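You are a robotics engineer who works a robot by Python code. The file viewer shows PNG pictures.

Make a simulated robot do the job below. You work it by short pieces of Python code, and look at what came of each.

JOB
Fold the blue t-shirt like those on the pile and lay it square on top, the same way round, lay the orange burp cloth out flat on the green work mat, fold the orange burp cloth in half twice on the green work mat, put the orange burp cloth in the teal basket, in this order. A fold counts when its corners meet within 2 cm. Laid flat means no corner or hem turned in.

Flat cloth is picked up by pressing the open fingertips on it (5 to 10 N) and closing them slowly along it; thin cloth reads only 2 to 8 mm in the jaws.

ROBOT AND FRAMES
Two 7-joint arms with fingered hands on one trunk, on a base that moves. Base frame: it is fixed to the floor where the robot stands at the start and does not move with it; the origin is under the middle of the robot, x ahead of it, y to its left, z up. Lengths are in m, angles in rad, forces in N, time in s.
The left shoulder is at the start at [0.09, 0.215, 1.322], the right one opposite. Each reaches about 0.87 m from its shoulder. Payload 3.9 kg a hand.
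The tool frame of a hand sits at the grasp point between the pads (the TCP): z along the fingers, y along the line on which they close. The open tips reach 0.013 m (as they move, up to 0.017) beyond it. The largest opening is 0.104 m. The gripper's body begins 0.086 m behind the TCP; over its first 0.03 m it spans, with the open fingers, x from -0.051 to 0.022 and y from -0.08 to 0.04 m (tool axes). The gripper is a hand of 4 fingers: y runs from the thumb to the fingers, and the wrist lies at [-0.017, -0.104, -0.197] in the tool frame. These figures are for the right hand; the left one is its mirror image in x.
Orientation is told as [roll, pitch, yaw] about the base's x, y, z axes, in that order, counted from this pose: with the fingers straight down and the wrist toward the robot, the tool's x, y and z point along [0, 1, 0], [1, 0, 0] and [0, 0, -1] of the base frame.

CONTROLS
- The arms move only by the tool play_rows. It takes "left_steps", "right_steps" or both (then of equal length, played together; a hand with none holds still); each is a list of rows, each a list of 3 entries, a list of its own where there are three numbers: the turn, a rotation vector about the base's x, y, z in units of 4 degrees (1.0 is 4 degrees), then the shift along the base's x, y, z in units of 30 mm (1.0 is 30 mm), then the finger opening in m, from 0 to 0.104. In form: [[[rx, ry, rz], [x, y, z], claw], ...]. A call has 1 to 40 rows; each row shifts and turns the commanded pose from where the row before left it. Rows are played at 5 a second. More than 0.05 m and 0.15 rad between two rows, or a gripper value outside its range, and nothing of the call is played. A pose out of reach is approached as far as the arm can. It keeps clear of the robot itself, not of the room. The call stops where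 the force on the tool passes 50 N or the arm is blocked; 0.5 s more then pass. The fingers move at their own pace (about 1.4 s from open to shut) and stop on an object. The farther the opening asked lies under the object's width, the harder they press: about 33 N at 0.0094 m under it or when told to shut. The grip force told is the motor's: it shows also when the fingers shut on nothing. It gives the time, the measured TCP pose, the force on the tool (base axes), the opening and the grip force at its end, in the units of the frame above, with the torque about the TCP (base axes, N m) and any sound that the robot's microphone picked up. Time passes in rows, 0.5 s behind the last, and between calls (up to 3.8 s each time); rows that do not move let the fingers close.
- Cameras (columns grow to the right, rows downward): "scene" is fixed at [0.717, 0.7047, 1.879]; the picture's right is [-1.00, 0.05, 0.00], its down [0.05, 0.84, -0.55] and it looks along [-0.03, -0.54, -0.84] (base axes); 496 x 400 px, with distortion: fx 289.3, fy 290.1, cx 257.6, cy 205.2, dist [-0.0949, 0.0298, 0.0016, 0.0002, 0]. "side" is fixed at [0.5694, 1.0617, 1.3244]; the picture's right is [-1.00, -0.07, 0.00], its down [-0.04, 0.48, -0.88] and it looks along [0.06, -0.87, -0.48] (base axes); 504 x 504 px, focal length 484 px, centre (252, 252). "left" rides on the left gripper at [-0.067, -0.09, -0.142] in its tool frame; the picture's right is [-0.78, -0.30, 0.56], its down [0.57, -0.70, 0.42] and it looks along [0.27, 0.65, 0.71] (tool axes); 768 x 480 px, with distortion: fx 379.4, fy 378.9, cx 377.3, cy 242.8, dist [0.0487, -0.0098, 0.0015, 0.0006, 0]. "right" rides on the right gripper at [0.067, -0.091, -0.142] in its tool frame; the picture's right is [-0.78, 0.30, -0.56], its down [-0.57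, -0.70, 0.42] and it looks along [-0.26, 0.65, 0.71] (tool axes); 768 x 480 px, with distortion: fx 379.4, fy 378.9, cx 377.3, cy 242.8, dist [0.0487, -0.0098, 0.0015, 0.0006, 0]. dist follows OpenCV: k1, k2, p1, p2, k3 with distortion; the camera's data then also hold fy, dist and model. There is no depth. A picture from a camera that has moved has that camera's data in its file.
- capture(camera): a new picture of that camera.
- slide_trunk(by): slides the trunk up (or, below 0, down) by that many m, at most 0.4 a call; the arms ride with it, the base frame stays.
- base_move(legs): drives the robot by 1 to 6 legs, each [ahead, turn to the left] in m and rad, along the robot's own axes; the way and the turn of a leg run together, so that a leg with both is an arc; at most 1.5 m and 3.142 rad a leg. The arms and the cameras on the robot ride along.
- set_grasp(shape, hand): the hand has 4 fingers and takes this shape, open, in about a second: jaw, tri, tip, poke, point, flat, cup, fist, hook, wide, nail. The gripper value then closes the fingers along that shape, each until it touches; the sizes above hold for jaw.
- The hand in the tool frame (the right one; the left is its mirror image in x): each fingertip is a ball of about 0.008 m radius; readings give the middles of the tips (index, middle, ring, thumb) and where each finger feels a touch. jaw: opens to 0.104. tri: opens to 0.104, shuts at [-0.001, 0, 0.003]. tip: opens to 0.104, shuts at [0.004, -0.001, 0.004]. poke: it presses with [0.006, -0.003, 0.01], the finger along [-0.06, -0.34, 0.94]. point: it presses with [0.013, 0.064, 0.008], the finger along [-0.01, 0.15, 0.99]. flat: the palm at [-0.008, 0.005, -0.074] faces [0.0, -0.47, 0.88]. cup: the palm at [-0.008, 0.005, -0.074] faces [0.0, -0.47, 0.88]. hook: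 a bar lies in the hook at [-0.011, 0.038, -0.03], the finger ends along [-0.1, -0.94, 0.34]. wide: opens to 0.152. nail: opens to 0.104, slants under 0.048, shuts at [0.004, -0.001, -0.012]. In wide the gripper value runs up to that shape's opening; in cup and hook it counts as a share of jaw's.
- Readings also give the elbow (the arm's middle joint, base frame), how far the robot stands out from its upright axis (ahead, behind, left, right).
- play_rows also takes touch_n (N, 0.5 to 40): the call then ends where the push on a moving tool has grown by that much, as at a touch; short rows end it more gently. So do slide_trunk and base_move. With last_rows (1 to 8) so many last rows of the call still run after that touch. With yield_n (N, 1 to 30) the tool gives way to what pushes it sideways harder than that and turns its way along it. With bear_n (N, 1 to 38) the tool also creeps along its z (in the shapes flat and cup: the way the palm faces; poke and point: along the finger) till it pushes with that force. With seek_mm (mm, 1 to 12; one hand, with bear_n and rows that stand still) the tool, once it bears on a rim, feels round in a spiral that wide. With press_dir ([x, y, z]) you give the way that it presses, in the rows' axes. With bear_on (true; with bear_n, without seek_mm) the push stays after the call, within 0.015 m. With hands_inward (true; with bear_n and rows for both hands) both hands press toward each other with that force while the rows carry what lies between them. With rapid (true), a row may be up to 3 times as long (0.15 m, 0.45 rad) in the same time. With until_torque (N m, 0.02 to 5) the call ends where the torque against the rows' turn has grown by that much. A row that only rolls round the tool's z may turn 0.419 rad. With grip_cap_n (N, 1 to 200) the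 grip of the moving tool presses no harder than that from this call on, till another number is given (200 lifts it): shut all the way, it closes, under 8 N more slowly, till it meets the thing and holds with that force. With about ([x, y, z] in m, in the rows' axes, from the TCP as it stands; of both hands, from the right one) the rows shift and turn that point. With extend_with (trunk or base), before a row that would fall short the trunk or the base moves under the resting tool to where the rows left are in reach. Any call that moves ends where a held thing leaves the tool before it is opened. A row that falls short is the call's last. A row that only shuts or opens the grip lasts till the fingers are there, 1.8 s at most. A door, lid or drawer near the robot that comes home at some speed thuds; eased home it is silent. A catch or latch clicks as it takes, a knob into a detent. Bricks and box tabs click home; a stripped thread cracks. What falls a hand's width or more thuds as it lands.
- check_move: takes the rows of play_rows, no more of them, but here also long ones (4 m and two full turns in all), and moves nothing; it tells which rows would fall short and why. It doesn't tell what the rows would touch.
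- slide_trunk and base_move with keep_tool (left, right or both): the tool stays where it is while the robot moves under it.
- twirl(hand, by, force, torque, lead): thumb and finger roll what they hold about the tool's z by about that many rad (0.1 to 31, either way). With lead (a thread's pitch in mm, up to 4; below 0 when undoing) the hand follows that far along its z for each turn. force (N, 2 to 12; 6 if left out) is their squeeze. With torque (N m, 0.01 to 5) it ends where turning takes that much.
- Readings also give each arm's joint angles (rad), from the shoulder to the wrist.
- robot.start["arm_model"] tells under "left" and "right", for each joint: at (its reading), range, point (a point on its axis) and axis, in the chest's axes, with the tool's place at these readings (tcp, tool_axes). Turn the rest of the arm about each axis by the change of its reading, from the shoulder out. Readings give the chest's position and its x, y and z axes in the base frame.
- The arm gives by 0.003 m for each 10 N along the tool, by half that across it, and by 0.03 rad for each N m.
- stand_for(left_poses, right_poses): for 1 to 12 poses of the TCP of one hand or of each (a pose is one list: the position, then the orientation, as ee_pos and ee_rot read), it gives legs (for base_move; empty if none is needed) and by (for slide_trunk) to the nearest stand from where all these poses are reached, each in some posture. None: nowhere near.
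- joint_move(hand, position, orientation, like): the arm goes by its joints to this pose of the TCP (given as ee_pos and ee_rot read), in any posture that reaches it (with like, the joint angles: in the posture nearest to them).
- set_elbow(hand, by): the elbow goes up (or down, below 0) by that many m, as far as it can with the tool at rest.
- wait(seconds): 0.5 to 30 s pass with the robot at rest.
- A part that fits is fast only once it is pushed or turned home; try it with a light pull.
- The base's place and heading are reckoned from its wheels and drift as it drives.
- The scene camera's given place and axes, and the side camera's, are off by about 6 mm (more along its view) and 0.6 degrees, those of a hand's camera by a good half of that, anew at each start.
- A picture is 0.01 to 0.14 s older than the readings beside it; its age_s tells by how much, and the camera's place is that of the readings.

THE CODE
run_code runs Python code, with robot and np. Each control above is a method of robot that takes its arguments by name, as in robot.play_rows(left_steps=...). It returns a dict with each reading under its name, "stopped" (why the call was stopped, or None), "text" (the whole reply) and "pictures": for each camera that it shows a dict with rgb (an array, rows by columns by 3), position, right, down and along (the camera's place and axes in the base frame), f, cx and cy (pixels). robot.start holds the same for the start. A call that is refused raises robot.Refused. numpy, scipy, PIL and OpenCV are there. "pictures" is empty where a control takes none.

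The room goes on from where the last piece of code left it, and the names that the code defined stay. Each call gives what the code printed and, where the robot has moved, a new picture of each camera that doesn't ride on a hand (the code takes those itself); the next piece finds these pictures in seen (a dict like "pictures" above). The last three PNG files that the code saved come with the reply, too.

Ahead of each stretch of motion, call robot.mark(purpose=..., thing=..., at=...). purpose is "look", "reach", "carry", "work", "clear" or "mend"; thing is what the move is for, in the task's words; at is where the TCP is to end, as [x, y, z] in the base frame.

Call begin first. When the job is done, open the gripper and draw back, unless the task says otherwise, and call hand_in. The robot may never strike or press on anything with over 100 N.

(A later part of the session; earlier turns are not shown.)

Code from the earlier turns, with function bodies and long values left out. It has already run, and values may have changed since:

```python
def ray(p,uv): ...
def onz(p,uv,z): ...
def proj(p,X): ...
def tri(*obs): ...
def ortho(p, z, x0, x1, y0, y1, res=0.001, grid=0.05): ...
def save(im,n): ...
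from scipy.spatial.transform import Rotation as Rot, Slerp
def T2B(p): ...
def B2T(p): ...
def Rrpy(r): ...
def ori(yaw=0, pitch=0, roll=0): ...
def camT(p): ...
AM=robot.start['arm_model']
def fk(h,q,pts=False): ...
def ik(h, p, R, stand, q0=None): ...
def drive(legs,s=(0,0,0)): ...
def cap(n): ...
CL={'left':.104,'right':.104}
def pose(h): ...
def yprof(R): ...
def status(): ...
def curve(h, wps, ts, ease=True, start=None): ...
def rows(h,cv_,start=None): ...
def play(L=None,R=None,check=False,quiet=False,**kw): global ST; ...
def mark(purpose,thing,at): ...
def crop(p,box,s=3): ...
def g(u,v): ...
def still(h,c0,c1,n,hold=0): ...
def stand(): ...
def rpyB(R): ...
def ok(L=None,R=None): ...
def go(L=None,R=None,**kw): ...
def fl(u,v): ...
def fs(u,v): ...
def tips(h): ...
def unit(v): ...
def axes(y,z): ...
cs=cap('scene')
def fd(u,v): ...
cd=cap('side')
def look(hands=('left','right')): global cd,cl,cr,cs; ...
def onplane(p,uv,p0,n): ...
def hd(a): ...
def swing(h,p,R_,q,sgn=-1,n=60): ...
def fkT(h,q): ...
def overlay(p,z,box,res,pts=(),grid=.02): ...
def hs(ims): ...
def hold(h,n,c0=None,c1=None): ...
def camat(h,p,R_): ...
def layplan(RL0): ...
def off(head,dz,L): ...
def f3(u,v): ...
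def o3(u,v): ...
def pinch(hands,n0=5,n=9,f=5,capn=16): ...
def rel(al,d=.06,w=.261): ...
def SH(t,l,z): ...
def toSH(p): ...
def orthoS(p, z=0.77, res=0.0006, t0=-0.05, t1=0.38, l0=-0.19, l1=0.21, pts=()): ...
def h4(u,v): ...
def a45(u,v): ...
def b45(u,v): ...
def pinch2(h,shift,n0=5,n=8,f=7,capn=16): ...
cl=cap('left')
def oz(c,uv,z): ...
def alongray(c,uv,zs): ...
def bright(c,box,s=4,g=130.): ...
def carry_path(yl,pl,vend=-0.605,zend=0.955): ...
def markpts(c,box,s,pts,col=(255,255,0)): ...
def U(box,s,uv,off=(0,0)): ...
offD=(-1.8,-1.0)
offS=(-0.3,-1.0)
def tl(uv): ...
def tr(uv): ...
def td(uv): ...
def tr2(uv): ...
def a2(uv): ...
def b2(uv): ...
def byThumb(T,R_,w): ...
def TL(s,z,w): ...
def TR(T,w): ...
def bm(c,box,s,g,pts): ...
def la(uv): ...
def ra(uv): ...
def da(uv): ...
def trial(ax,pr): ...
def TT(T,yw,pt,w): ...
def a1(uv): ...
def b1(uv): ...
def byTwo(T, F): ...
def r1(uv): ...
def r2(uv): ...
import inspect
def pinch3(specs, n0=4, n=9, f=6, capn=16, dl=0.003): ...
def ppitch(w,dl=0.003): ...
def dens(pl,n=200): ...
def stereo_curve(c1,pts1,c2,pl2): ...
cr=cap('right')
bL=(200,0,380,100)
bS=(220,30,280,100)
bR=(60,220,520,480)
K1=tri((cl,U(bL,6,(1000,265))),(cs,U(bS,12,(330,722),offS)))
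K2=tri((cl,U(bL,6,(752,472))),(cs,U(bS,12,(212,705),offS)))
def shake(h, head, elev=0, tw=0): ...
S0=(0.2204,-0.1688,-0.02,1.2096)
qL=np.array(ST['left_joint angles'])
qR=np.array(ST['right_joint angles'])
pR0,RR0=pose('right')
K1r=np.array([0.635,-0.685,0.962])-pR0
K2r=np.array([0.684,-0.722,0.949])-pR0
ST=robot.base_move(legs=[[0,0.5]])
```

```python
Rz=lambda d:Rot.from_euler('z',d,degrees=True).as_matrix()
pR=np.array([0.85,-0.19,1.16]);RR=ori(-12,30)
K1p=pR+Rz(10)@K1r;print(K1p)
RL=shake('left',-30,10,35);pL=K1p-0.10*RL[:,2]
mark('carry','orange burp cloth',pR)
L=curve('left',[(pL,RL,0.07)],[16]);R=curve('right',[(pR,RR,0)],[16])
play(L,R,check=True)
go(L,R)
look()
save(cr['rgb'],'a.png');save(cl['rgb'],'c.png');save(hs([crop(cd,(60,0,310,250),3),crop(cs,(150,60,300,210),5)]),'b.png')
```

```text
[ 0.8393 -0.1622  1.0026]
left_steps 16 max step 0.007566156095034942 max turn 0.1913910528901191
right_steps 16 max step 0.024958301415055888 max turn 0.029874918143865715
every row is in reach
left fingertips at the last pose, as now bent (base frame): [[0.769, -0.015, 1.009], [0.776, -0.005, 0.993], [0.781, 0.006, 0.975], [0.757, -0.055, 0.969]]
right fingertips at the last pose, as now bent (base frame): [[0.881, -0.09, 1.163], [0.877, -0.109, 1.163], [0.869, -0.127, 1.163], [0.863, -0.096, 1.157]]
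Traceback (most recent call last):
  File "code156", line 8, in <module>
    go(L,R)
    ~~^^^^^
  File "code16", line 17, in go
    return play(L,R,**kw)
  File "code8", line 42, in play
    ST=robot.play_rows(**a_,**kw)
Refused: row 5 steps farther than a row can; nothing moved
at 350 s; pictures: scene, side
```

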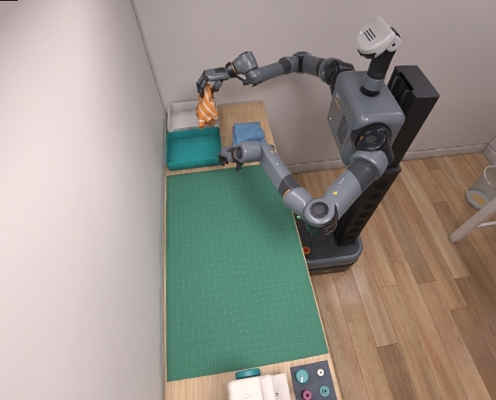

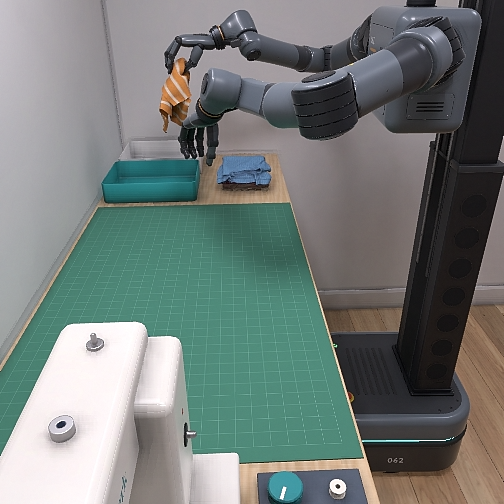

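```python
L=curve('left',[(pL,RL,0.07)],[22]);R=curve('right',[(pR,RR,0)],[22])
go(L,R)
look()
save(cr['rgb'],'a.png');save(cl['rgb'],'c.png');save(hs([crop(cd,(60,0,310,250),3),crop(cs,(150,60,300,210),5)]),'b.png')
```

```text
t 356.5 stopped None
left [ 0.7535 -0.1118  0.9854] ypr [  67.1   34.6 -102.3] F [-0.3  0.1  0. ] w 0.0698 gf 0.1 elb [0.26 0.09 0.92] q [-0.201, 0.192, -0.646, 1.943, 0.986, 0.787, -0.009]
right [ 0.8495 -0.1893  1.1596] ypr [-12.1  30.1  -0.1] F [0.  0.4 0. ] w 0.0059 gf 19.7 elb [ 0.57 -0.46  1.11] q [1.082, 0.463, -0.895, 1.876, 0.031, -1.751, 1.253]
at 357 s; pictures: scene, side, a.png, c.png, b.png
```

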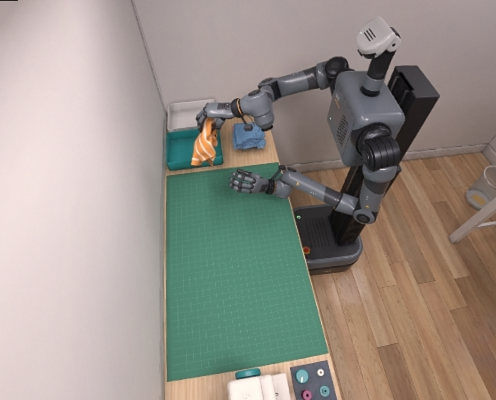

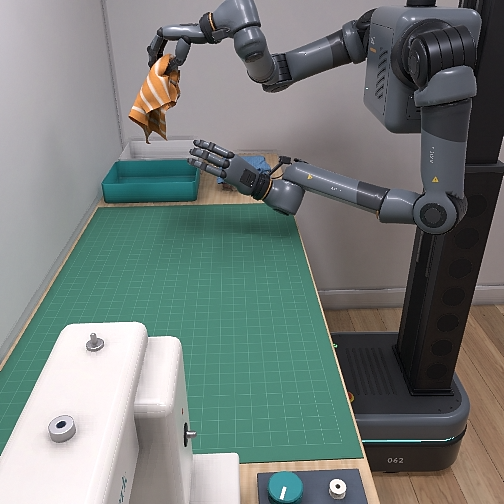

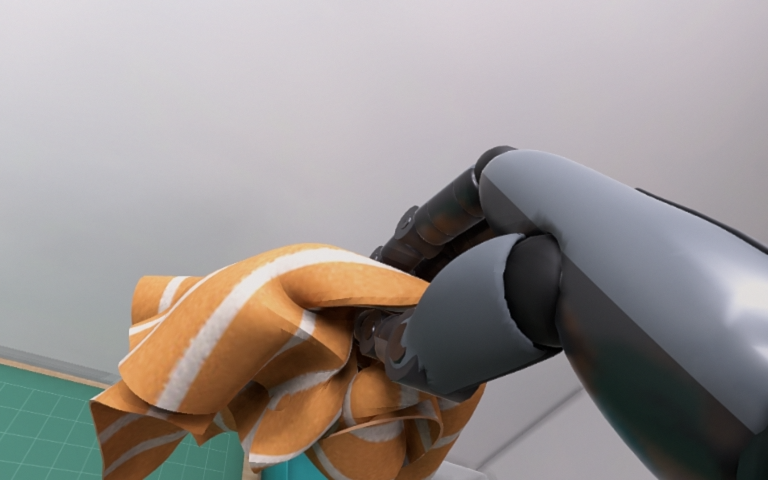

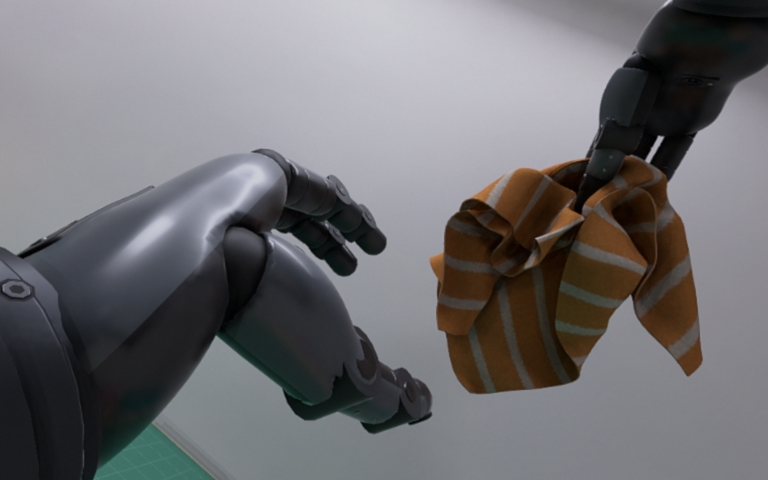

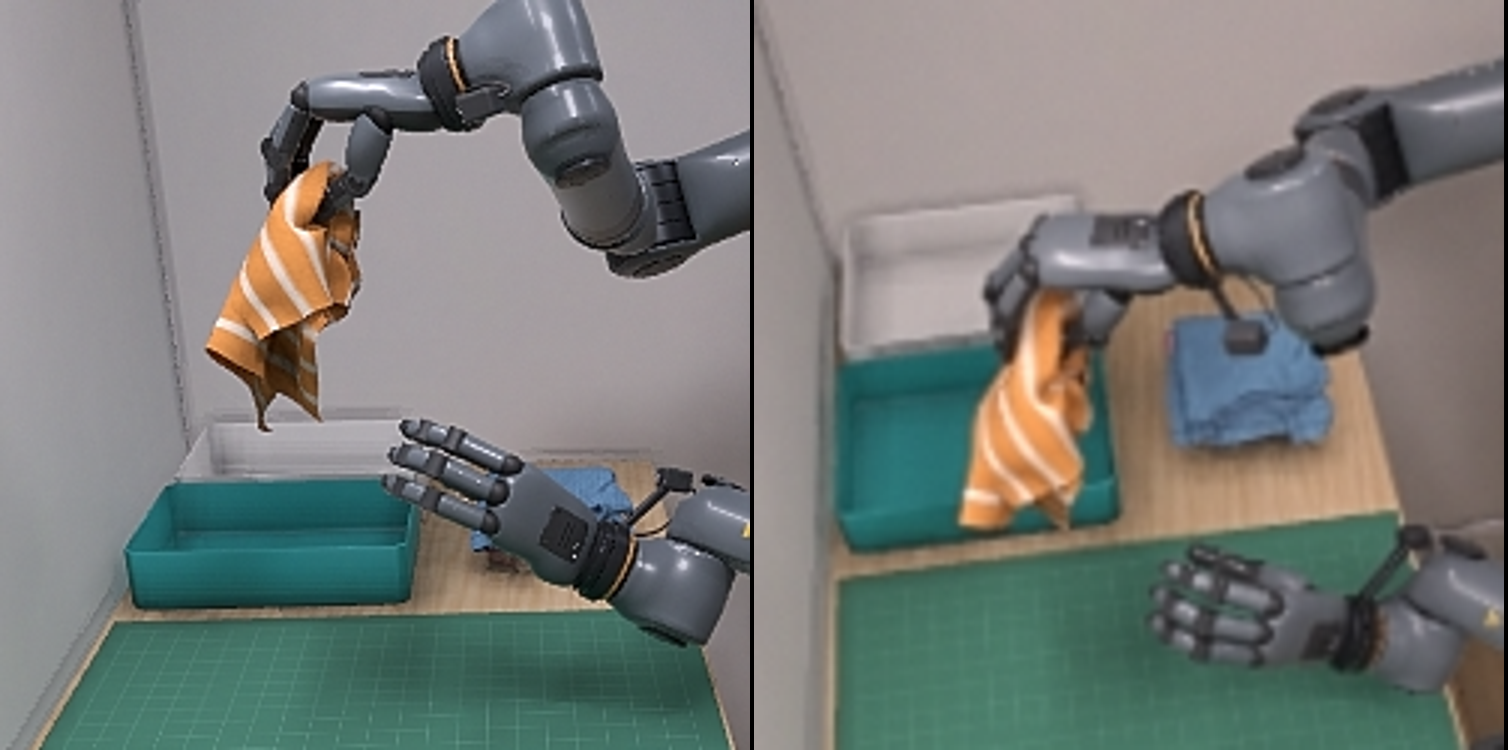

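```python
bL=(400,130,730,420);bD=(115,40,205,155)
save(bright(cl,bL,3.5,170),'a.png');save(crop(cd,bD,9),'b.png')
k1=U((60,0,310,250),3,(320,423),offD);k2=U((60,0,310,250),3,(264,432),offD)
for nm,uv in [('a',(441,329)),('b',(467,333)),('c',(470,393)),('d',(578,377)),('e',(689,376)),('f',(431,258))]:
    print(nm,tri((cl,np.array(uv,float)),(cd,k1)),tri((cl,np.array(uv,float)),(cd,k2)))
print(proj(cl,np.array([K1p,pR+Rz(10)@K2r,pR+Rz(10)@(np.array([0.715,-0.645,1.03])-pR0)])))
print('up dir',proj(cl,np.array([K1p,K1p+[0,0,.05]])))
```

```text
a (array([ 0.8467, -0.1386,  1.0111]), [array([-2.5,  2.2]), array([ 0.1, -1. ])]) (array([ 0.889 , -0.1364,  1.0123]), [array([-8.9,  7.8]), array([ 0.5, -4. ])])
b (array([ 0.8472, -0.153 ,  1.0129]), [array([-8.8,  7.8]), array([ 0.6, -3.4])]) (array([ 0.8898, -0.1528,  1.0144]), [array([-15.5,  13.4]), array([ 1.1, -6.8])])
c (array([ 0.8537, -0.1773,  0.9933]), [array([ 5. , -4.6]), array([-0.2,  1.9])]) (array([ 0.8992, -0.1814,  0.9917]), [array([-1.7,  1.6]), array([ 0. , -0.7])])
d (array([ 0.8492, -0.2174,  1.0111]), [array([-31.3,  24.5]), array([ 3. , -9.7])]) (array([ 0.8934, -0.2265,  1.0123]), [array([-39.9,  29.9]), array([  4.3, -13.9])])
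e (array([ 0.8378, -0.2497,  1.0207]), [array([-75.7,  45.3]), array([  8.6, -16.8])]) (array([ 0.8793, -0.2615,  1.0232]), [array([-88. ,  49.2]), array([ 11.5, -21.7])])
f (array([ 0.8368, -0.1039,  1.0347]), [array([-17.2,  15.4]), array([ 1.7, -7.1])]) (array([ 0.8753, -0.0965,  1.0392]), [array([-23.5,  20.4]), array([  2.5, -11.1])])
[[464.7492 360.9241]
 [478.6233 404.1788]
 [436.7916 268.8509]]
up dir [[464.7492 360.9241]
 [500.1834 297.5168]]
at 357 s; pictures: a.png, b.png
```

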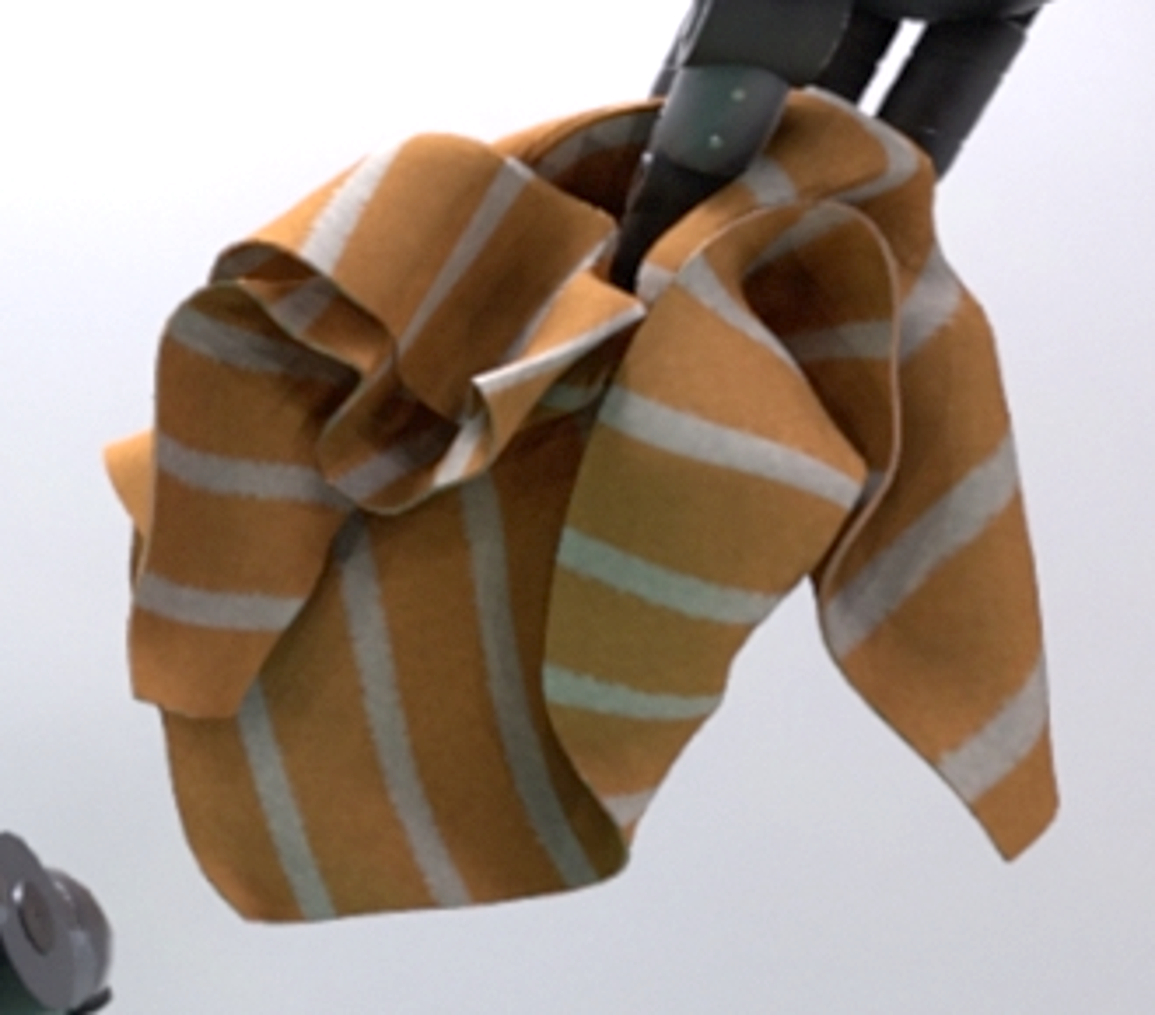

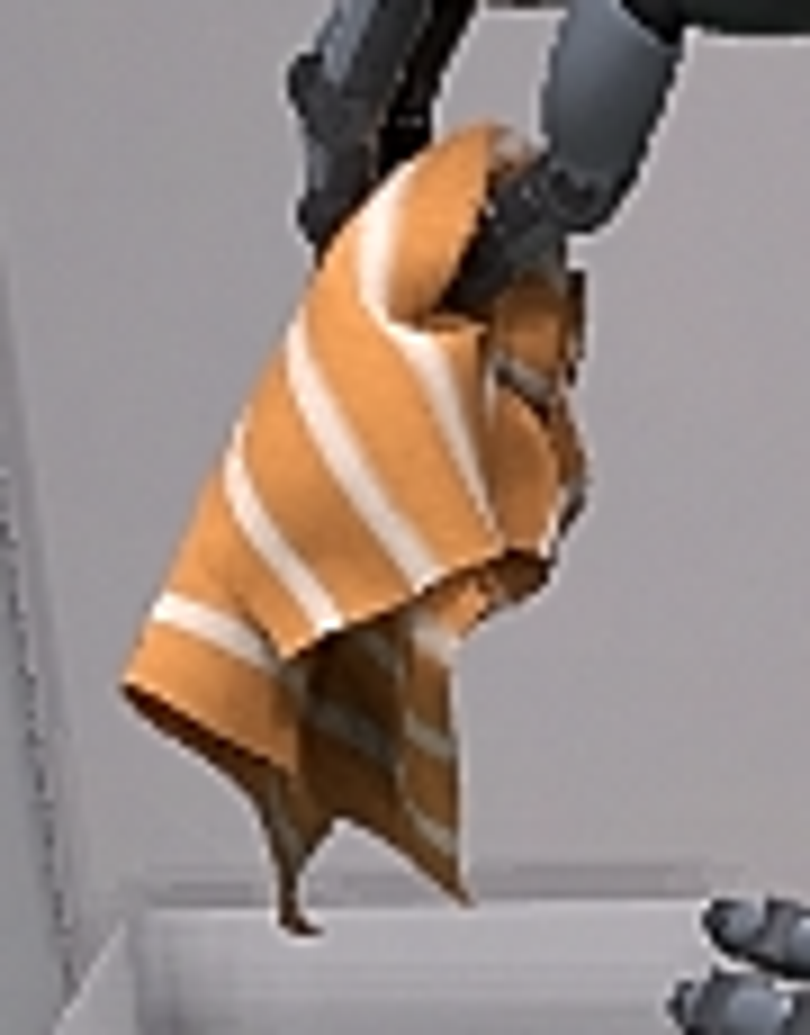

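```python
P={}
for nm,a,b in [('K1',(135,698),(470,905)),('b',(238,715),(405,860)),('s1',(138,595),(458,845)),('s1b',(295,612),(405,800)),('s2',(158,452),(457,750)),('s2b',(335,490),(405,715)),('s3',(175,325),(450,650)),('K2',(248,920),(320,933))]:
    r=tri((cl,U(bL,3.5,a)),(cd,U(bD,9,b,offD)));P[nm]=r[0];print(nm,r)
print(cl['position'])
```

```text
K1 (array([ 0.8454, -0.1373,  1.0111]), [array([-1. ,  0.9]), array([ 0. , -0.4])])
b (array([ 0.8634, -0.1559,  1.0206]), [array([-3.6,  3.2]), array([ 0.2, -1.5])])
s1 (array([ 0.8457, -0.1275,  1.0294]), [array([-0.9,  0.9]), array([ 0. , -0.4])])
s1b (array([ 0.86  , -0.1542,  1.041 ]), [array([-7.8,  7. ]), array([ 0.8, -3.2])])
s2 (array([ 0.8419, -0.1158,  1.0567]), [array([-1.2,  1.1]), array([ 0.1, -0.5])])
s2b (array([ 0.8557, -0.1482,  1.0658]), [array([-9.4,  8.7]), array([ 1.3, -3.9])])
s3 (array([ 0.84  , -0.1047,  1.0835]), [array([-0.7,  0.8]), array([ 0.1, -0.3])])
K2 (array([ 0.8929, -0.1807,  0.9921]), [array([-1.2,  1.2]), array([-0. , -0.5])])
[ 0.5769 -0.1396  0.9617]
at 357 s; pictures: none, as the robot has not moved
```

```python
e1=unit(P['s2']-P['K1']);e2=unit(P['b']-P['K1']);n_=unit(np.cross(e1,e2));print(e1,e2,n_)
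RL=axes(n_,unit(e2+0.25*e1));print(RL)
G=P['K1']+0.018*e1+0.017*e2-0.003*n_;print(G)
print(ik('left',G,RL,stand(),np.array(ST['left_joint angles'])))
mark('reach','orange burp cloth',G)
pre=G-0.055*RL[:,2]
L=curve('left',[(pre,RL,0.048),(G-0.02*RL[:,2],RL,0.048)],[9,12])
play(L,check=True)
go(L)
look()
bL=(300,150,620,430)
save(bright(cl,bL,3.5,170),'a.png');save(crop(cd,(115,60,215,175),9),'b.png');save(crop(cs,(180,110,250,200),10),'c.png');print(tips('left'))
```

```text
[-0.0693  0.4254  0.9023] [ 0.6528 -0.6746  0.3446] [ 0.7555  0.6131 -0.2311]
[[ 0.2128  0.7555  0.6197]
 [-0.5632  0.6131 -0.5541]
 [-0.7985 -0.2311  0.5559]]
[ 0.853  -0.1429  1.0339]
(np.float64(0.0), array([ 0.06,  0.06, -0.43,  1.84,  1.56,  0.41,  0.54]))
left_steps 12 max step 0.01545432417285741 max turn 0.17739916463593666
every row is in reach
left fingertips at the last pose, as now bent (base frame): [[0.879, -0.008, 1.024], [0.885, -0.02, 1.006], [0.888, -0.03, 0.986], [0.822, -0.072, 1.034]]
Traceback (most recent call last):
  File "code160", line 9, in <module>
    go(L)
    ~~^^^
  File "code16", line 17, in go
    return play(L,R,**kw)
  File "code8", line 42, in play
    ST=robot.play_rows(**a_,**kw)
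Refused: row 4 steps farther than a row can; nothing moved
at 357 s; pictures: scene, side
```

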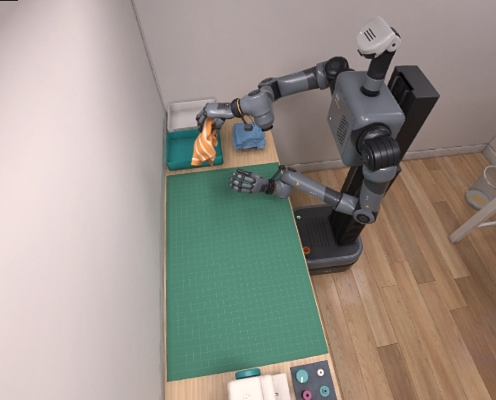

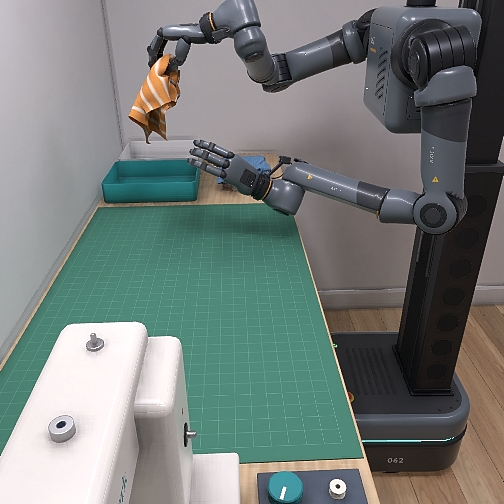

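```python
L=curve('left',[(pre,RL,0.048),(G-0.02*RL[:,2],RL,0.048)],[12,15])
go(L)
look()
bL=(300,150,620,430)
save(bright(cl,bL,3.5,170),'a.png');save(crop(cd,(115,60,215,175),9),'b.png');save(crop(cs,(180,110,250,200),10),'c.png');print(tips('left'))
```

```text
t 360.2 stopped None
left [ 0.8408 -0.1333  1.0226] ypr [  38.7  -13.5 -125.1] F [0.  0.1 0.5] w 0.048 gf 0.0 elb [0.35 0.09 0.93] q [0.077, 0.199, -0.518, 1.862, 1.592, 0.524, 0.621]
right [ 0.8511 -0.1897  1.1616] ypr [-12.1  30.1  -0.1] F [-0.6  0.6 -0.4] w 0.0059 gf 19.2 elb [ 0.57 -0.46  1.11] q [1.084, 0.463, -0.894, 1.874, 0.033, -1.751, 1.253]
[[ 0.8646 -0.1106  1.0261]
 [ 0.8696 -0.123   1.0079]
 [ 0.8709 -0.1317  0.9897]
 [ 0.8174 -0.1552  1.0328]]
at 360 s; pictures: scene, side, a.png, b.png, c.png
```

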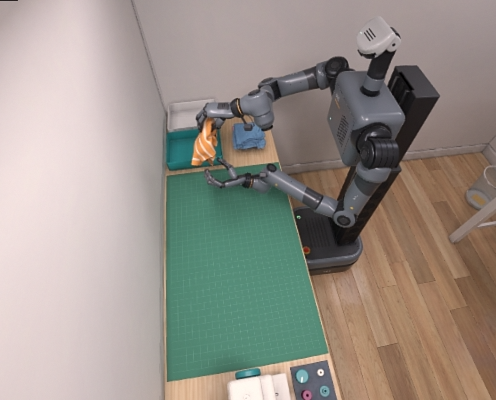

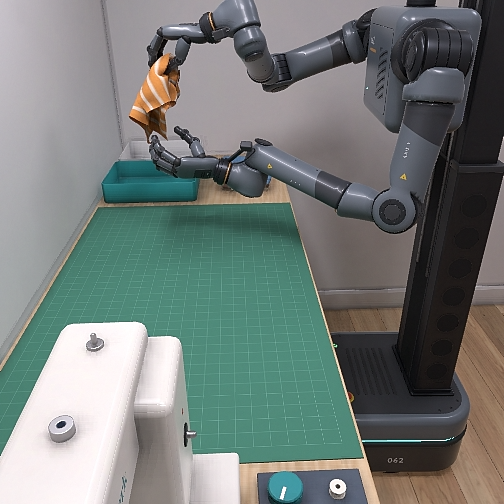

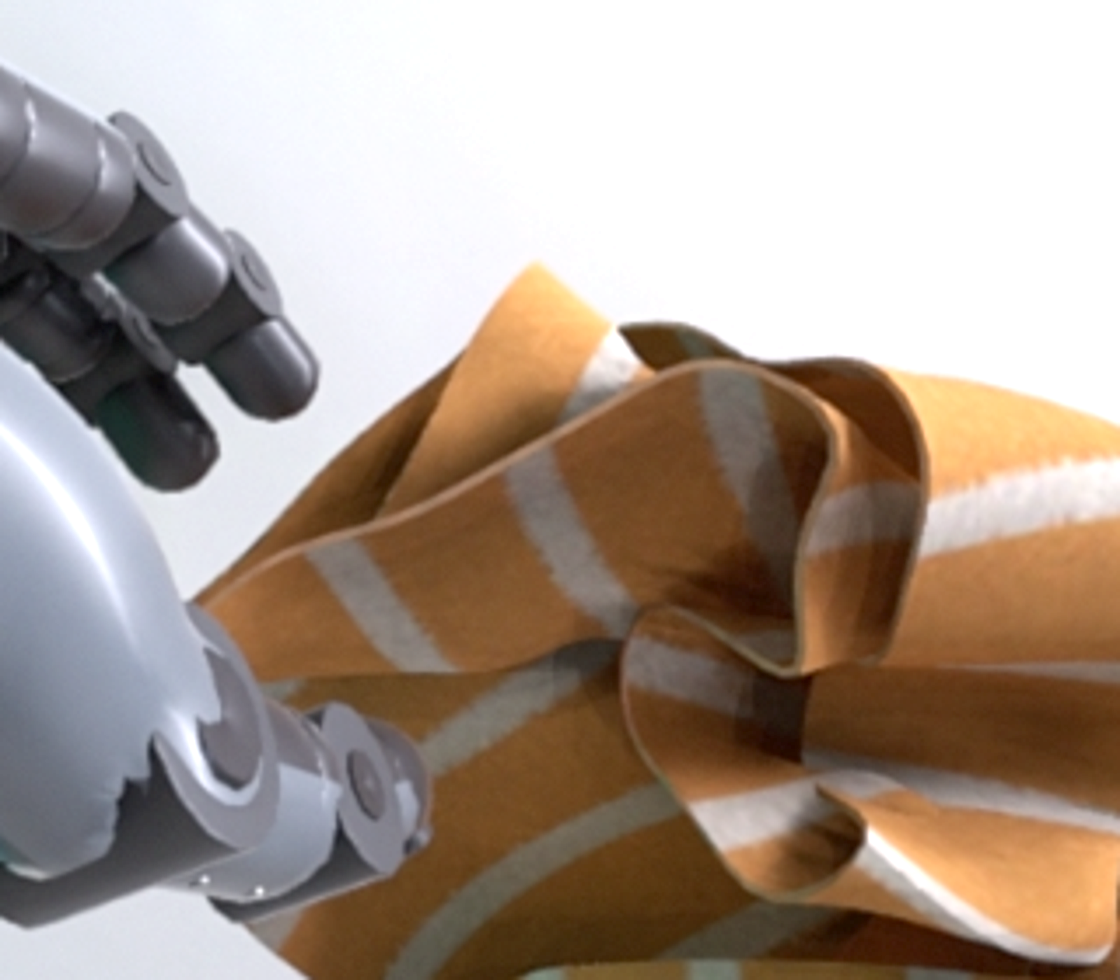

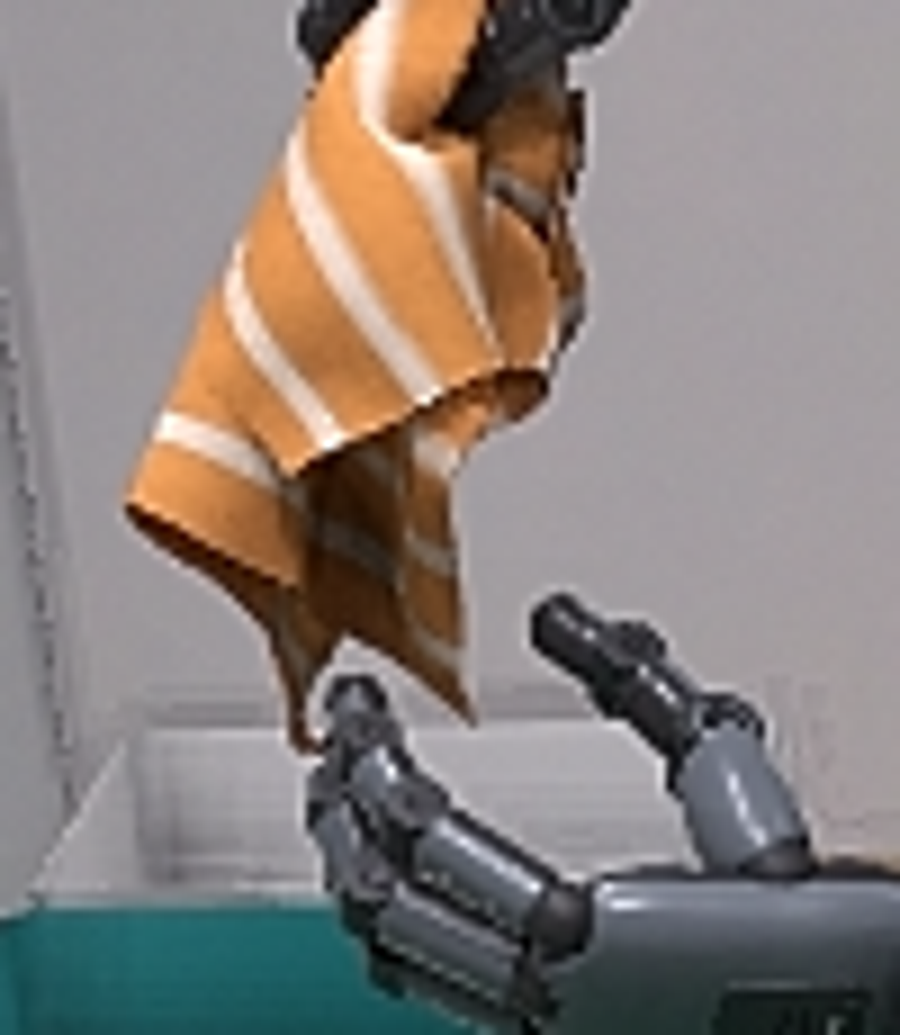

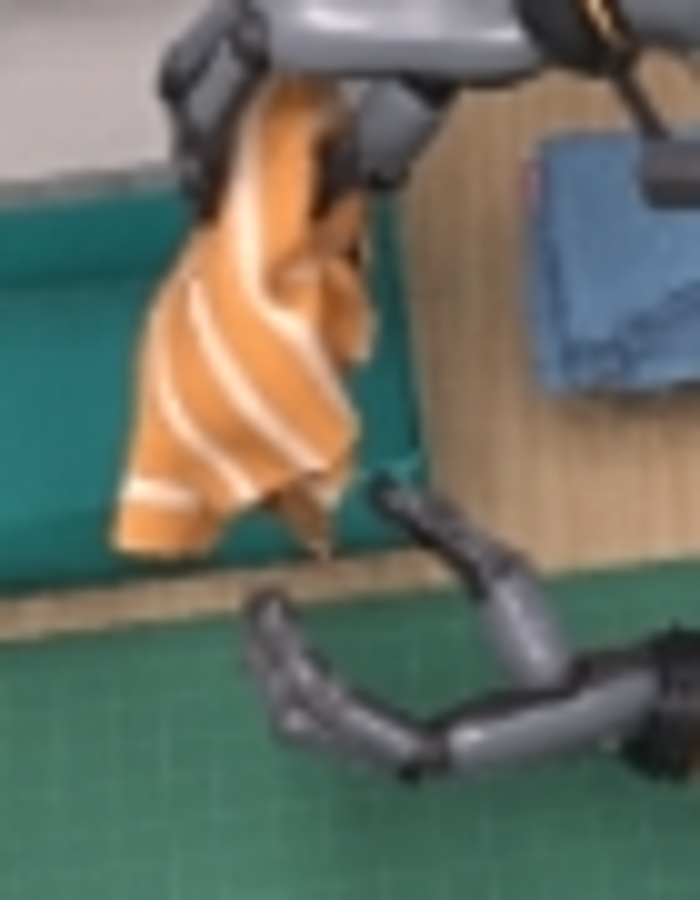

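```python
p,R_=pose('left')
bD2=(115,60,215,175)
for nm,a,b in [('s1',(325,545),(460,665)),('s2',(525,455),(458,565))]:
    r=tri((cl,U(bL,3.5,a)),(cd,U(bD2,9,b,offD)));print(nm,r,R_.T@(r[0]-p),R_.T@(P[nm]-p))
print(R_.T@(G-p),R_.T@(P['K1']-p))
print(proj(cd,np.array(tips('left')))-np.array([U(bD2,9,(355,700)),U(bD2,9,(340,770)),U(bD2,9,(340,810)),U(bD2,9,(558,620))]))
```

```text
s1 (array([ 0.8451, -0.1272,  1.0297]), [array([-2.1, -0.6]), array([ 0. , -0.5])]) [-0.0082  0.0053  0.0032] [-0.0077  0.0056  0.0036]
s2 (array([ 0.8419, -0.1156,  1.0572]), [array([-0.6, -0.2]), array([-0. , -0.1])]) [-0.0374  0.0035  0.0102] [-0.0368  0.0035  0.01  ]
[-0.0009  0.0007  0.0192] [ 0.0124  0.0037 -0.0014]
[[ 0.5651 -1.8212]
 [ 1.5737 -3.2519]
 [ 2.2861 -1.0965]
 [ 0.4604 -0.9861]]
at 360 s; pictures: none, as the robot has not moved
```

```python
G=p+R_@np.array([-0.003,0.003,0.021])
L=curve('left',[(G,R_,0.044),(G,R_,0),(G,R_,0)],[3,9,11])
go(L,grip_cap_n=18)
print(ST['left_fingertips'])
look()
save(bright(cl,bL,3.5,170),'a.png');save(crop(cd,(115,60,215,175),9),'b.png');save(crop(cs,(180,110,250,200),10),'c.png')
```

```text
t 365.2 stopped None
left [ 0.8562 -0.1408  1.0362] ypr [  38.7  -13.5 -125.1] F [-0.3  0.8  0.2] w 0.0001 gf 18.2 elb [0.36 0.09 0.93] q [0.138, 0.197, -0.51, 1.838, 1.674, 0.531, 0.56]
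right [ 0.8514 -0.1893  1.1613] ypr [-12.1  30.1  -0.1] F [-0.3 -0.3 -0.2] w 0.0059 gf 20.6 elb [ 0.57 -0.46  1.11] q [1.084, 0.461, -0.895, 1.873, 0.033, -1.749, 1.253]
[[-0.007, 0.0044, 0.0041], [0.0112, 0.0038, 0.0041], [0.0286, 0.001, -0.0001], [0.0004, -0.008, 0.0038]]
at 366 s; pictures: scene, side, a.png, b.png, c.png
```

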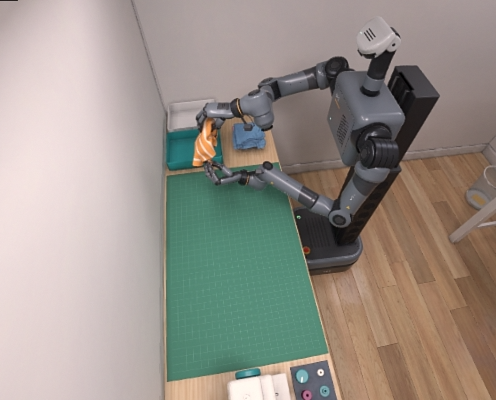

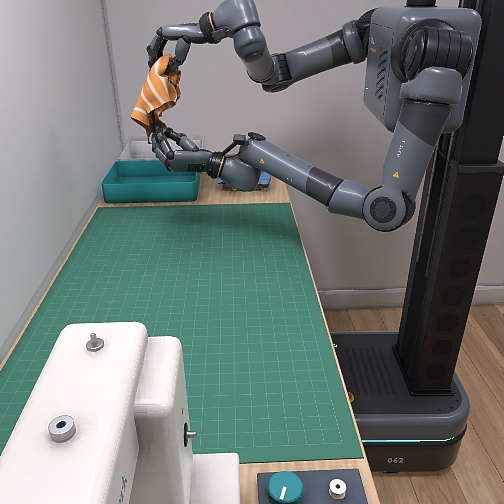

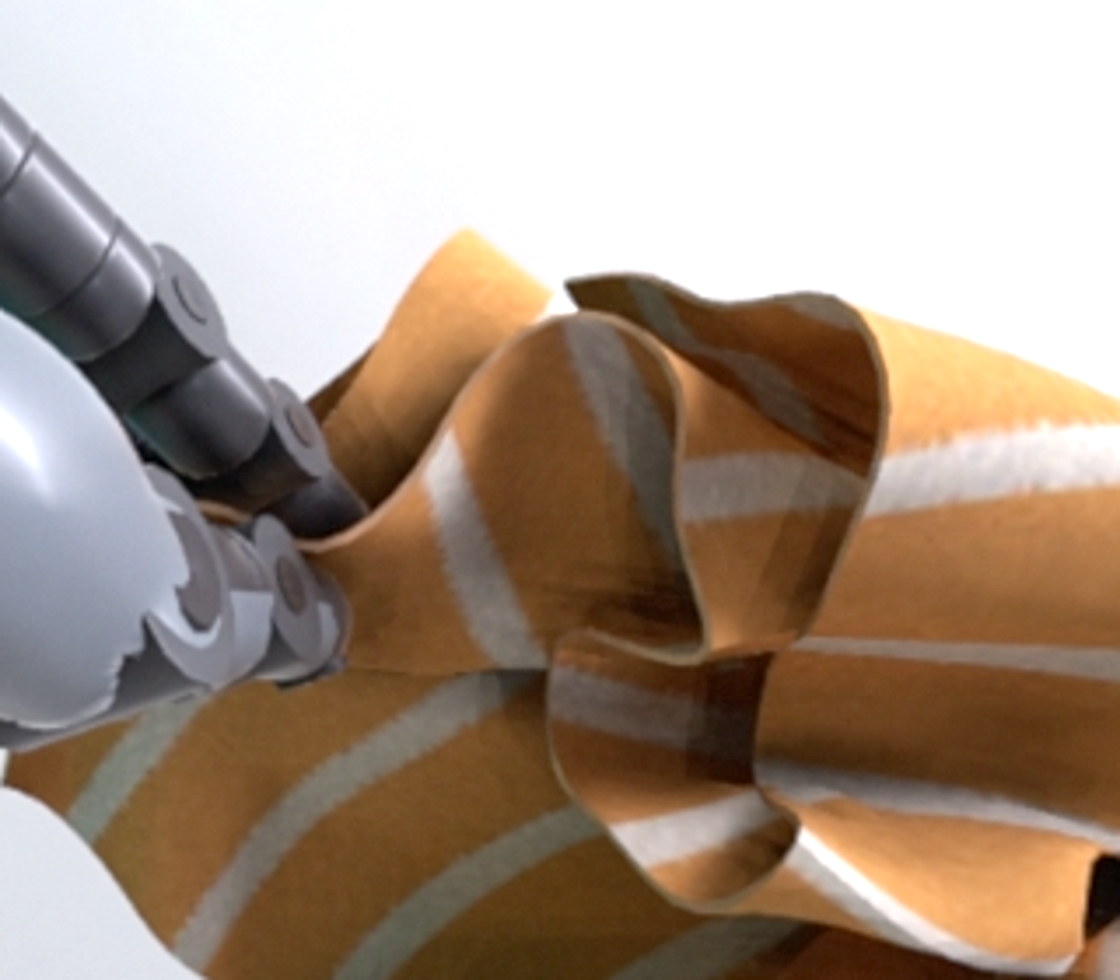

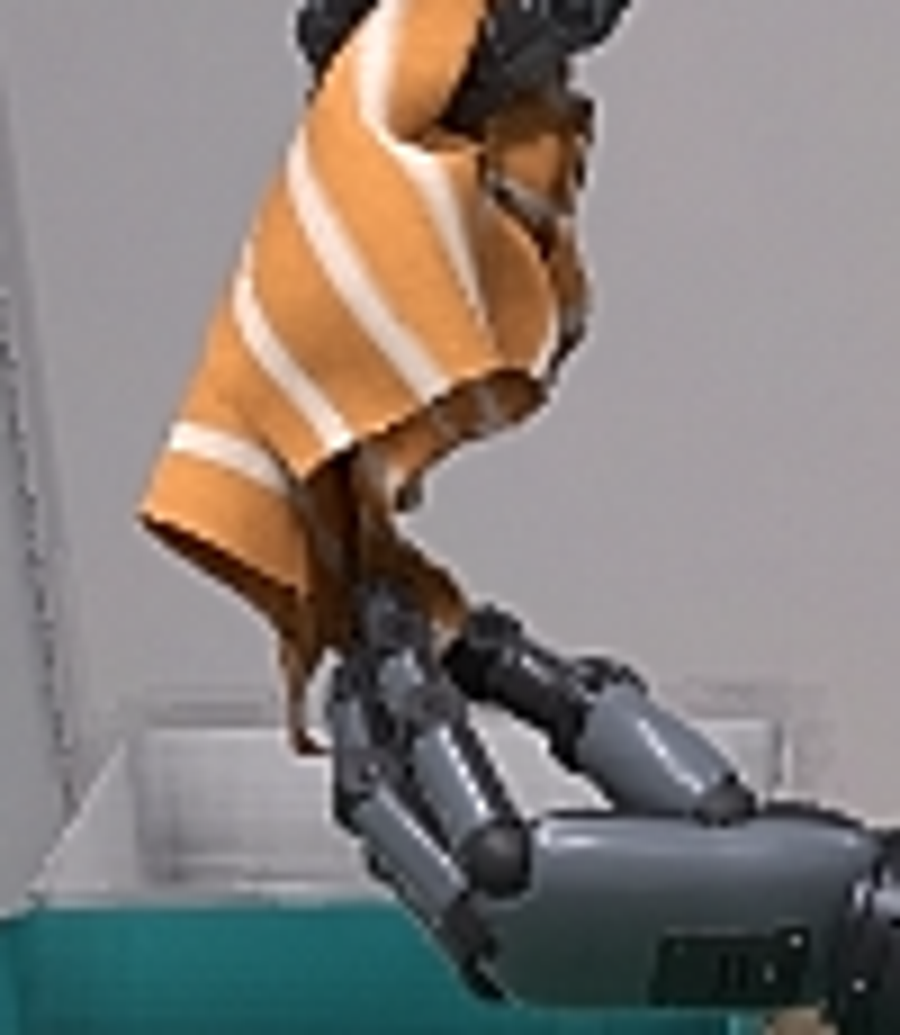

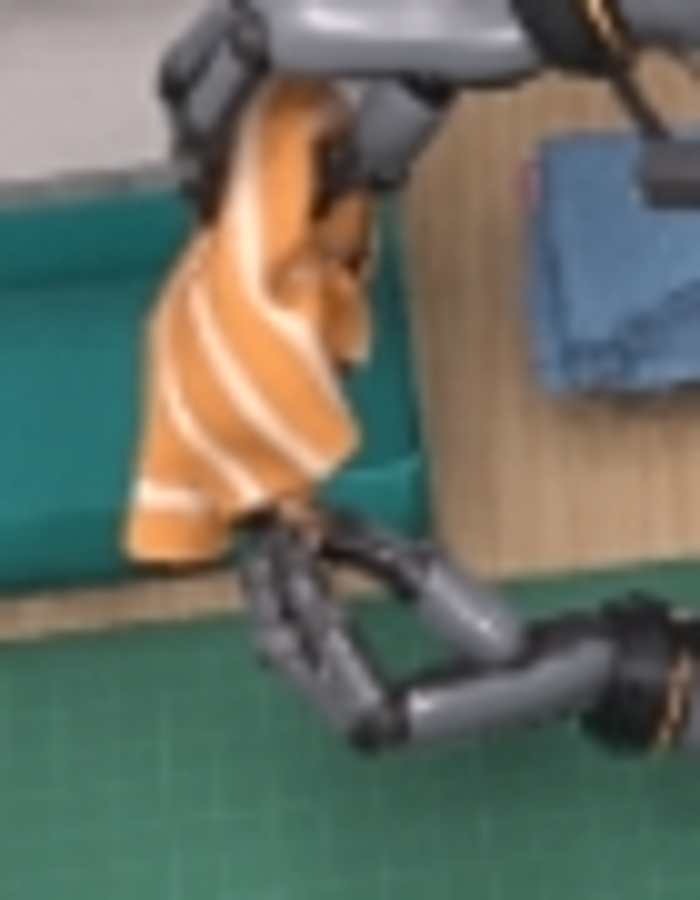

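```python
RL2=axes([0.97,0.1,0.1],[0.15,-0.78,-0.6])
print(ik('left',[0.80,-0.03,1.34],RL2,stand(),np.array(ST['left_joint angles'])))
mark('work','orange burp cloth',[0.80,-0.05,1.32])
pl,Rl=pose('left');pr,Rr=pose('right')
Rm=Slerp([0,1],Rot.from_matrix([Rl,RL2]))([0.5]).as_matrix()[0]
L=curve('left',[([0.835,-0.085,1.16],Rm,0),([0.81,-0.07,1.32],RL2,0)],[9,19])
R=curve('right',[([0.84,-0.205,1.205],ori(5,28),0),([0.82,-0.195,1.255],ori(25,28),0)],[9,19])
print(np.round([np.linalg.norm(a[0]-b[0]) for a,b in zip(L,R)],3))
play(L,R,check=True)
```

```text
(np.float64(0.0), array([ 0.92,  1.44, -0.25,  2.08,  1.59, -0.99,  1.38]))
[0.133 0.131 0.129 0.127 0.126 0.126 0.127 0.128 0.128 0.127 0.126 0.125 0.126 0.128 0.131 0.134 0.138 0.14  0.141]
left_steps 19 max step 0.021664356172903347 max turn 0.10611593946313573
right_steps 19 max step 0.007297316017146201 max turn 0.04644690606259822
left hand would fall short: row 14, 15, 16, 17, 19 (row 14: joint 3, 5 at its end (1 is at the shoulder); short by 0.02 m and 0.087 rad; another posture of the arm reaches the last pose; with extend_with the robot looks for a place from which the rows are in reach)
left fingertips at the last pose, as now bent (base frame): [[0.818, 0.011, 1.323], [0.817, 0.022, 1.309], [0.812, 0.036, 1.297], [0.807, 0.014, 1.315]]
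right fingertips at the last pose, as now bent (base frame): [[0.844, -0.092, 1.256], [0.852, -0.109, 1.256], [0.857, -0.128, 1.256], [0.832, -0.107, 1.251]]
at 366 s; pictures: scene, side
```

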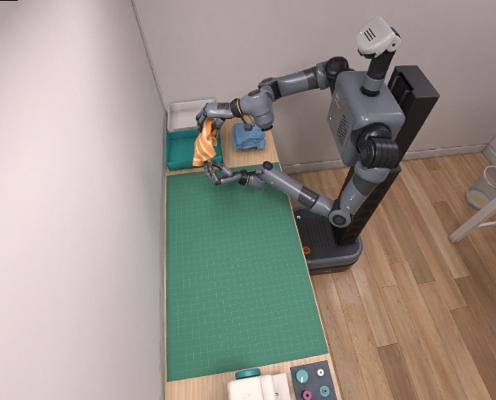

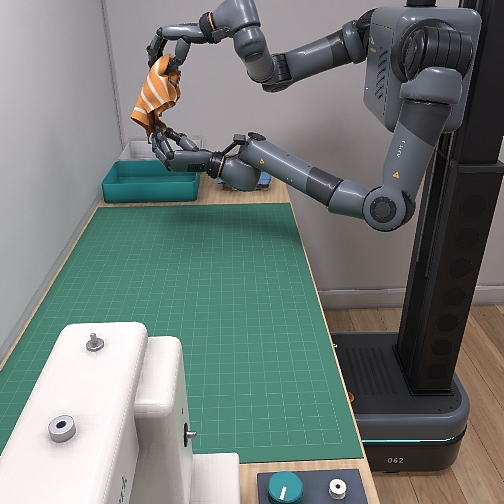

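```python
def fkT(h,q):
    s=stand();Rc=Rot.from_euler('z',s[2]).as_matrix();a_,b_=fk(h,np.array(q));return Rc@a_+[s[0],s[1],s[3]],Rc@b_
def jpath(h,p1,R1,n,c1=None,q1=None):
    q0=np.array(ST[h+'_joint angles']);p0,R0_=pose(h)
    if q1 is None: e,q1=ik(h,p1,R1,stand(),q0);print('ik',e,q1)
    a0,b0=fkT(h,q0);a1,b1=fkT(h,q1);out=[];c1=CL[h] if c1 is None else c1
    for k in range(1,n+1):
        s=k/n;s=0.5*s+0.5*s*s*(3-2*s)
        a_,b_=fkT(h,q0+(q1-q0)*s)
        dr=Rot.from_rotvec((1-s)*Rot.from_matrix(R0_@b0.T).as_rotvec()+s*Rot.from_matrix(R1@b1.T).as_rotvec()).as_matrix()
        out.append((a_+(1-s)*(p0-a0)+s*(np.array(p1)-a1),dr@b_,CL[h]+(c1-CL[h])*k/n))
    return out
for RLx in [RL2,axes([0.95,-0.2,0.2],[0.05,-0.78,-0.6]),axes([0.9,0.3,0.3],[0.4,-0.75,-0.5]),axes([0.97,0.1,0.1],[0.15,-0.93,-0.35])]:
    J=jpath('left',[0.81,-0.07,1.32],RLx,19)
    print(np.round([x[0] for x in J[2::4]],3).tolist(),np.round([x[1][:,2] for x in J[2::4]],2).tolist())
    print(ok(J),ok([(a[0],b[1],0) for a,b in zip(L,J)]))
```

```text
ik 0.0 [ 0.96  1.31 -0.34  2.11  1.4  -1.01  1.48]
[[0.861, -0.152, 1.087], [0.851, -0.171, 1.167], [0.832, -0.166, 1.227], [0.82, -0.122, 1.276], [0.81, -0.07, 1.32]] [[0.43, -0.71, 0.57], [0.09, -0.92, 0.38], [-0.09, -1.0, -0.03], [-0.02, -0.91, -0.41], [0.14, -0.78, -0.6]]
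left hand would fall short: row 17, 18, 19 (row 17: joint 3, 7 at its end (1 is at the shoulder); short by 0.004 m and 0.017 rad; another posture of the arm reaches the last pose; with extend_with the robot looks for a place from which the rows are in reach)
left fingertips at the last pose, as now bent (base frame): [[0.818, 0.011, 1.323], [0.817, 0.022, 1.309], [0.812, 0.036, 1.297], [0.807, 0.014, 1.315]]
True False
ik 0.0 [ 0.98  1.26 -0.32  1.95  1.75 -0.97  0.95]
[[0.866, -0.152, 1.077], [0.868, -0.166, 1.149], [0.854, -0.156, 1.218], [0.832, -0.115, 1.277], [0.81, -0.07, 1.32]] [[0.45, -0.71, 0.54], [0.15, -0.92, 0.35], [-0.07, -1.0, -0.04], [-0.09, -0.91, -0.41], [-0.03, -0.78, -0.63]]
True True
ik 0.0 [ 0.74  1.   -0.19  2.28  0.78 -1.15  1.65]
[[0.855, -0.151, 1.095], [0.834, -0.172, 1.178], [0.815, -0.17, 1.227], [0.814, -0.123, 1.271], [0.81, -0.07, 1.32]] [[0.42, -0.7, 0.58], [0.09, -0.92, 0.38], [-0.01, -1.0, -0.05], [0.18, -0.9, -0.39], [0.42, -0.76, -0.5]]
True True
ik 0.0 [ 0.71  1.27 -0.2   2.16  1.37 -0.75  1.56]
[[0.862, -0.135, 1.08], [0.859, -0.129, 1.159], [0.842, -0.12, 1.23], [0.823, -0.097, 1.283], [0.81, -0.07, 1.32]] [[0.47, -0.67, 0.58], [0.19, -0.86, 0.47], [0.01, -0.99, 0.17], [0.02, -0.99, -0.15], [0.13, -0.93, -0.35]]
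True True
at 366 s; pictures: scene, side
```

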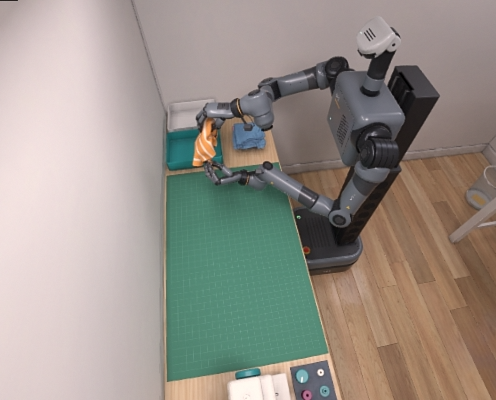

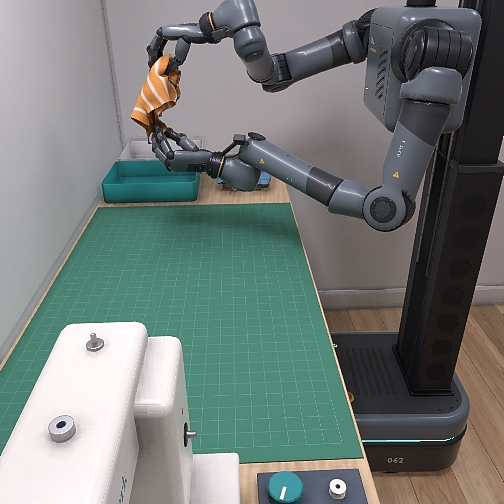

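```python
for RLx in [axes([0.95,-0.2,0.2],[0.05,-0.78,-0.6]),axes([0.9,0.3,0.3],[0.4,-0.75,-0.5]),axes([0.85,0.05,0.5],[0.45,-0.6,-0.65])]:
    J=jpath('left',[0.81,-0.07,1.32],RLx,19)
    Lx=[(a[0],b[1],0) for a,b in zip(L,J)]
    nxt=curve('left',[([0.85,0.10,1.05],ori(-20,25,-25),0),([0.62,0.10,0.79],ori(-30,15,0),0),([0.62,0.10,0.79],ori(-90,5,0),0)],[7,14,20],start=(Lx[-1][0],Lx[-1][1]))
    print(ok(Lx),ok(Lx+nxt))
print(np.round(ori(0,0,-25)[:,2],2))
```

```text
ik 0.0 [ 0.98  1.26 -0.32  1.95  1.75 -0.97  0.95]
True True
ik 0.0 [ 0.74  1.   -0.19  2.28  0.78 -1.15  1.65]
True True
ik 0.0 [ 0.81  1.15 -0.26  2.25  0.89 -1.05  1.31]
True True
[ 0.   -0.42 -0.91]
at 366 s; pictures: scene, side
```

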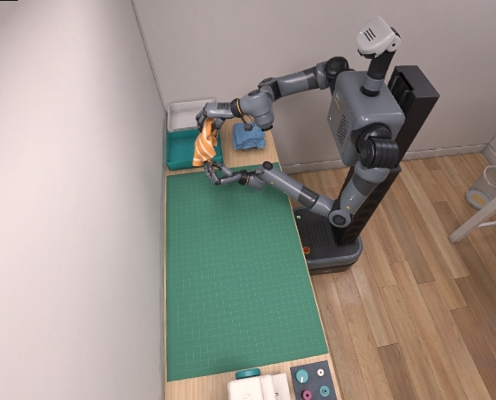

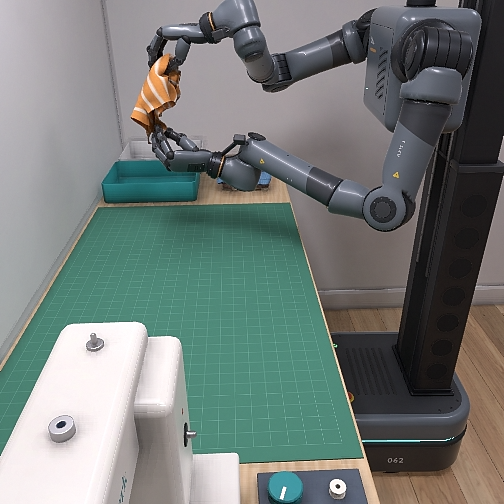

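```python
RL2=RLx
go(Lx,R)
look()
save(cl['rgb'],'a.png');save(cr['rgb'],'c.png')
```

```text
t 370.8 stopped None
left [ 0.8112 -0.0707  1.3187] ypr [  3.2  30.6 -38.8] F [ 1.2  0.5 -0.6] w 0.0001 gf 18.2 elb [0.39 0.29 1.37] q [2.412, 1.684, -2.196, 2.26, 0.684, -0.372, 1.99]
right [ 0.8197 -0.1953  1.2542] ypr [24.9 27.8 -0.1] F [-0.5 -0.  -0.4] w 0.0059 gf 20.4 elb [ 0.55 -0.52  1.14] q [1.051, 0.653, -0.504, 2.084, 0.653, -1.431, 0.717]
at 371 s; pictures: scene, side, a.png, c.png
```

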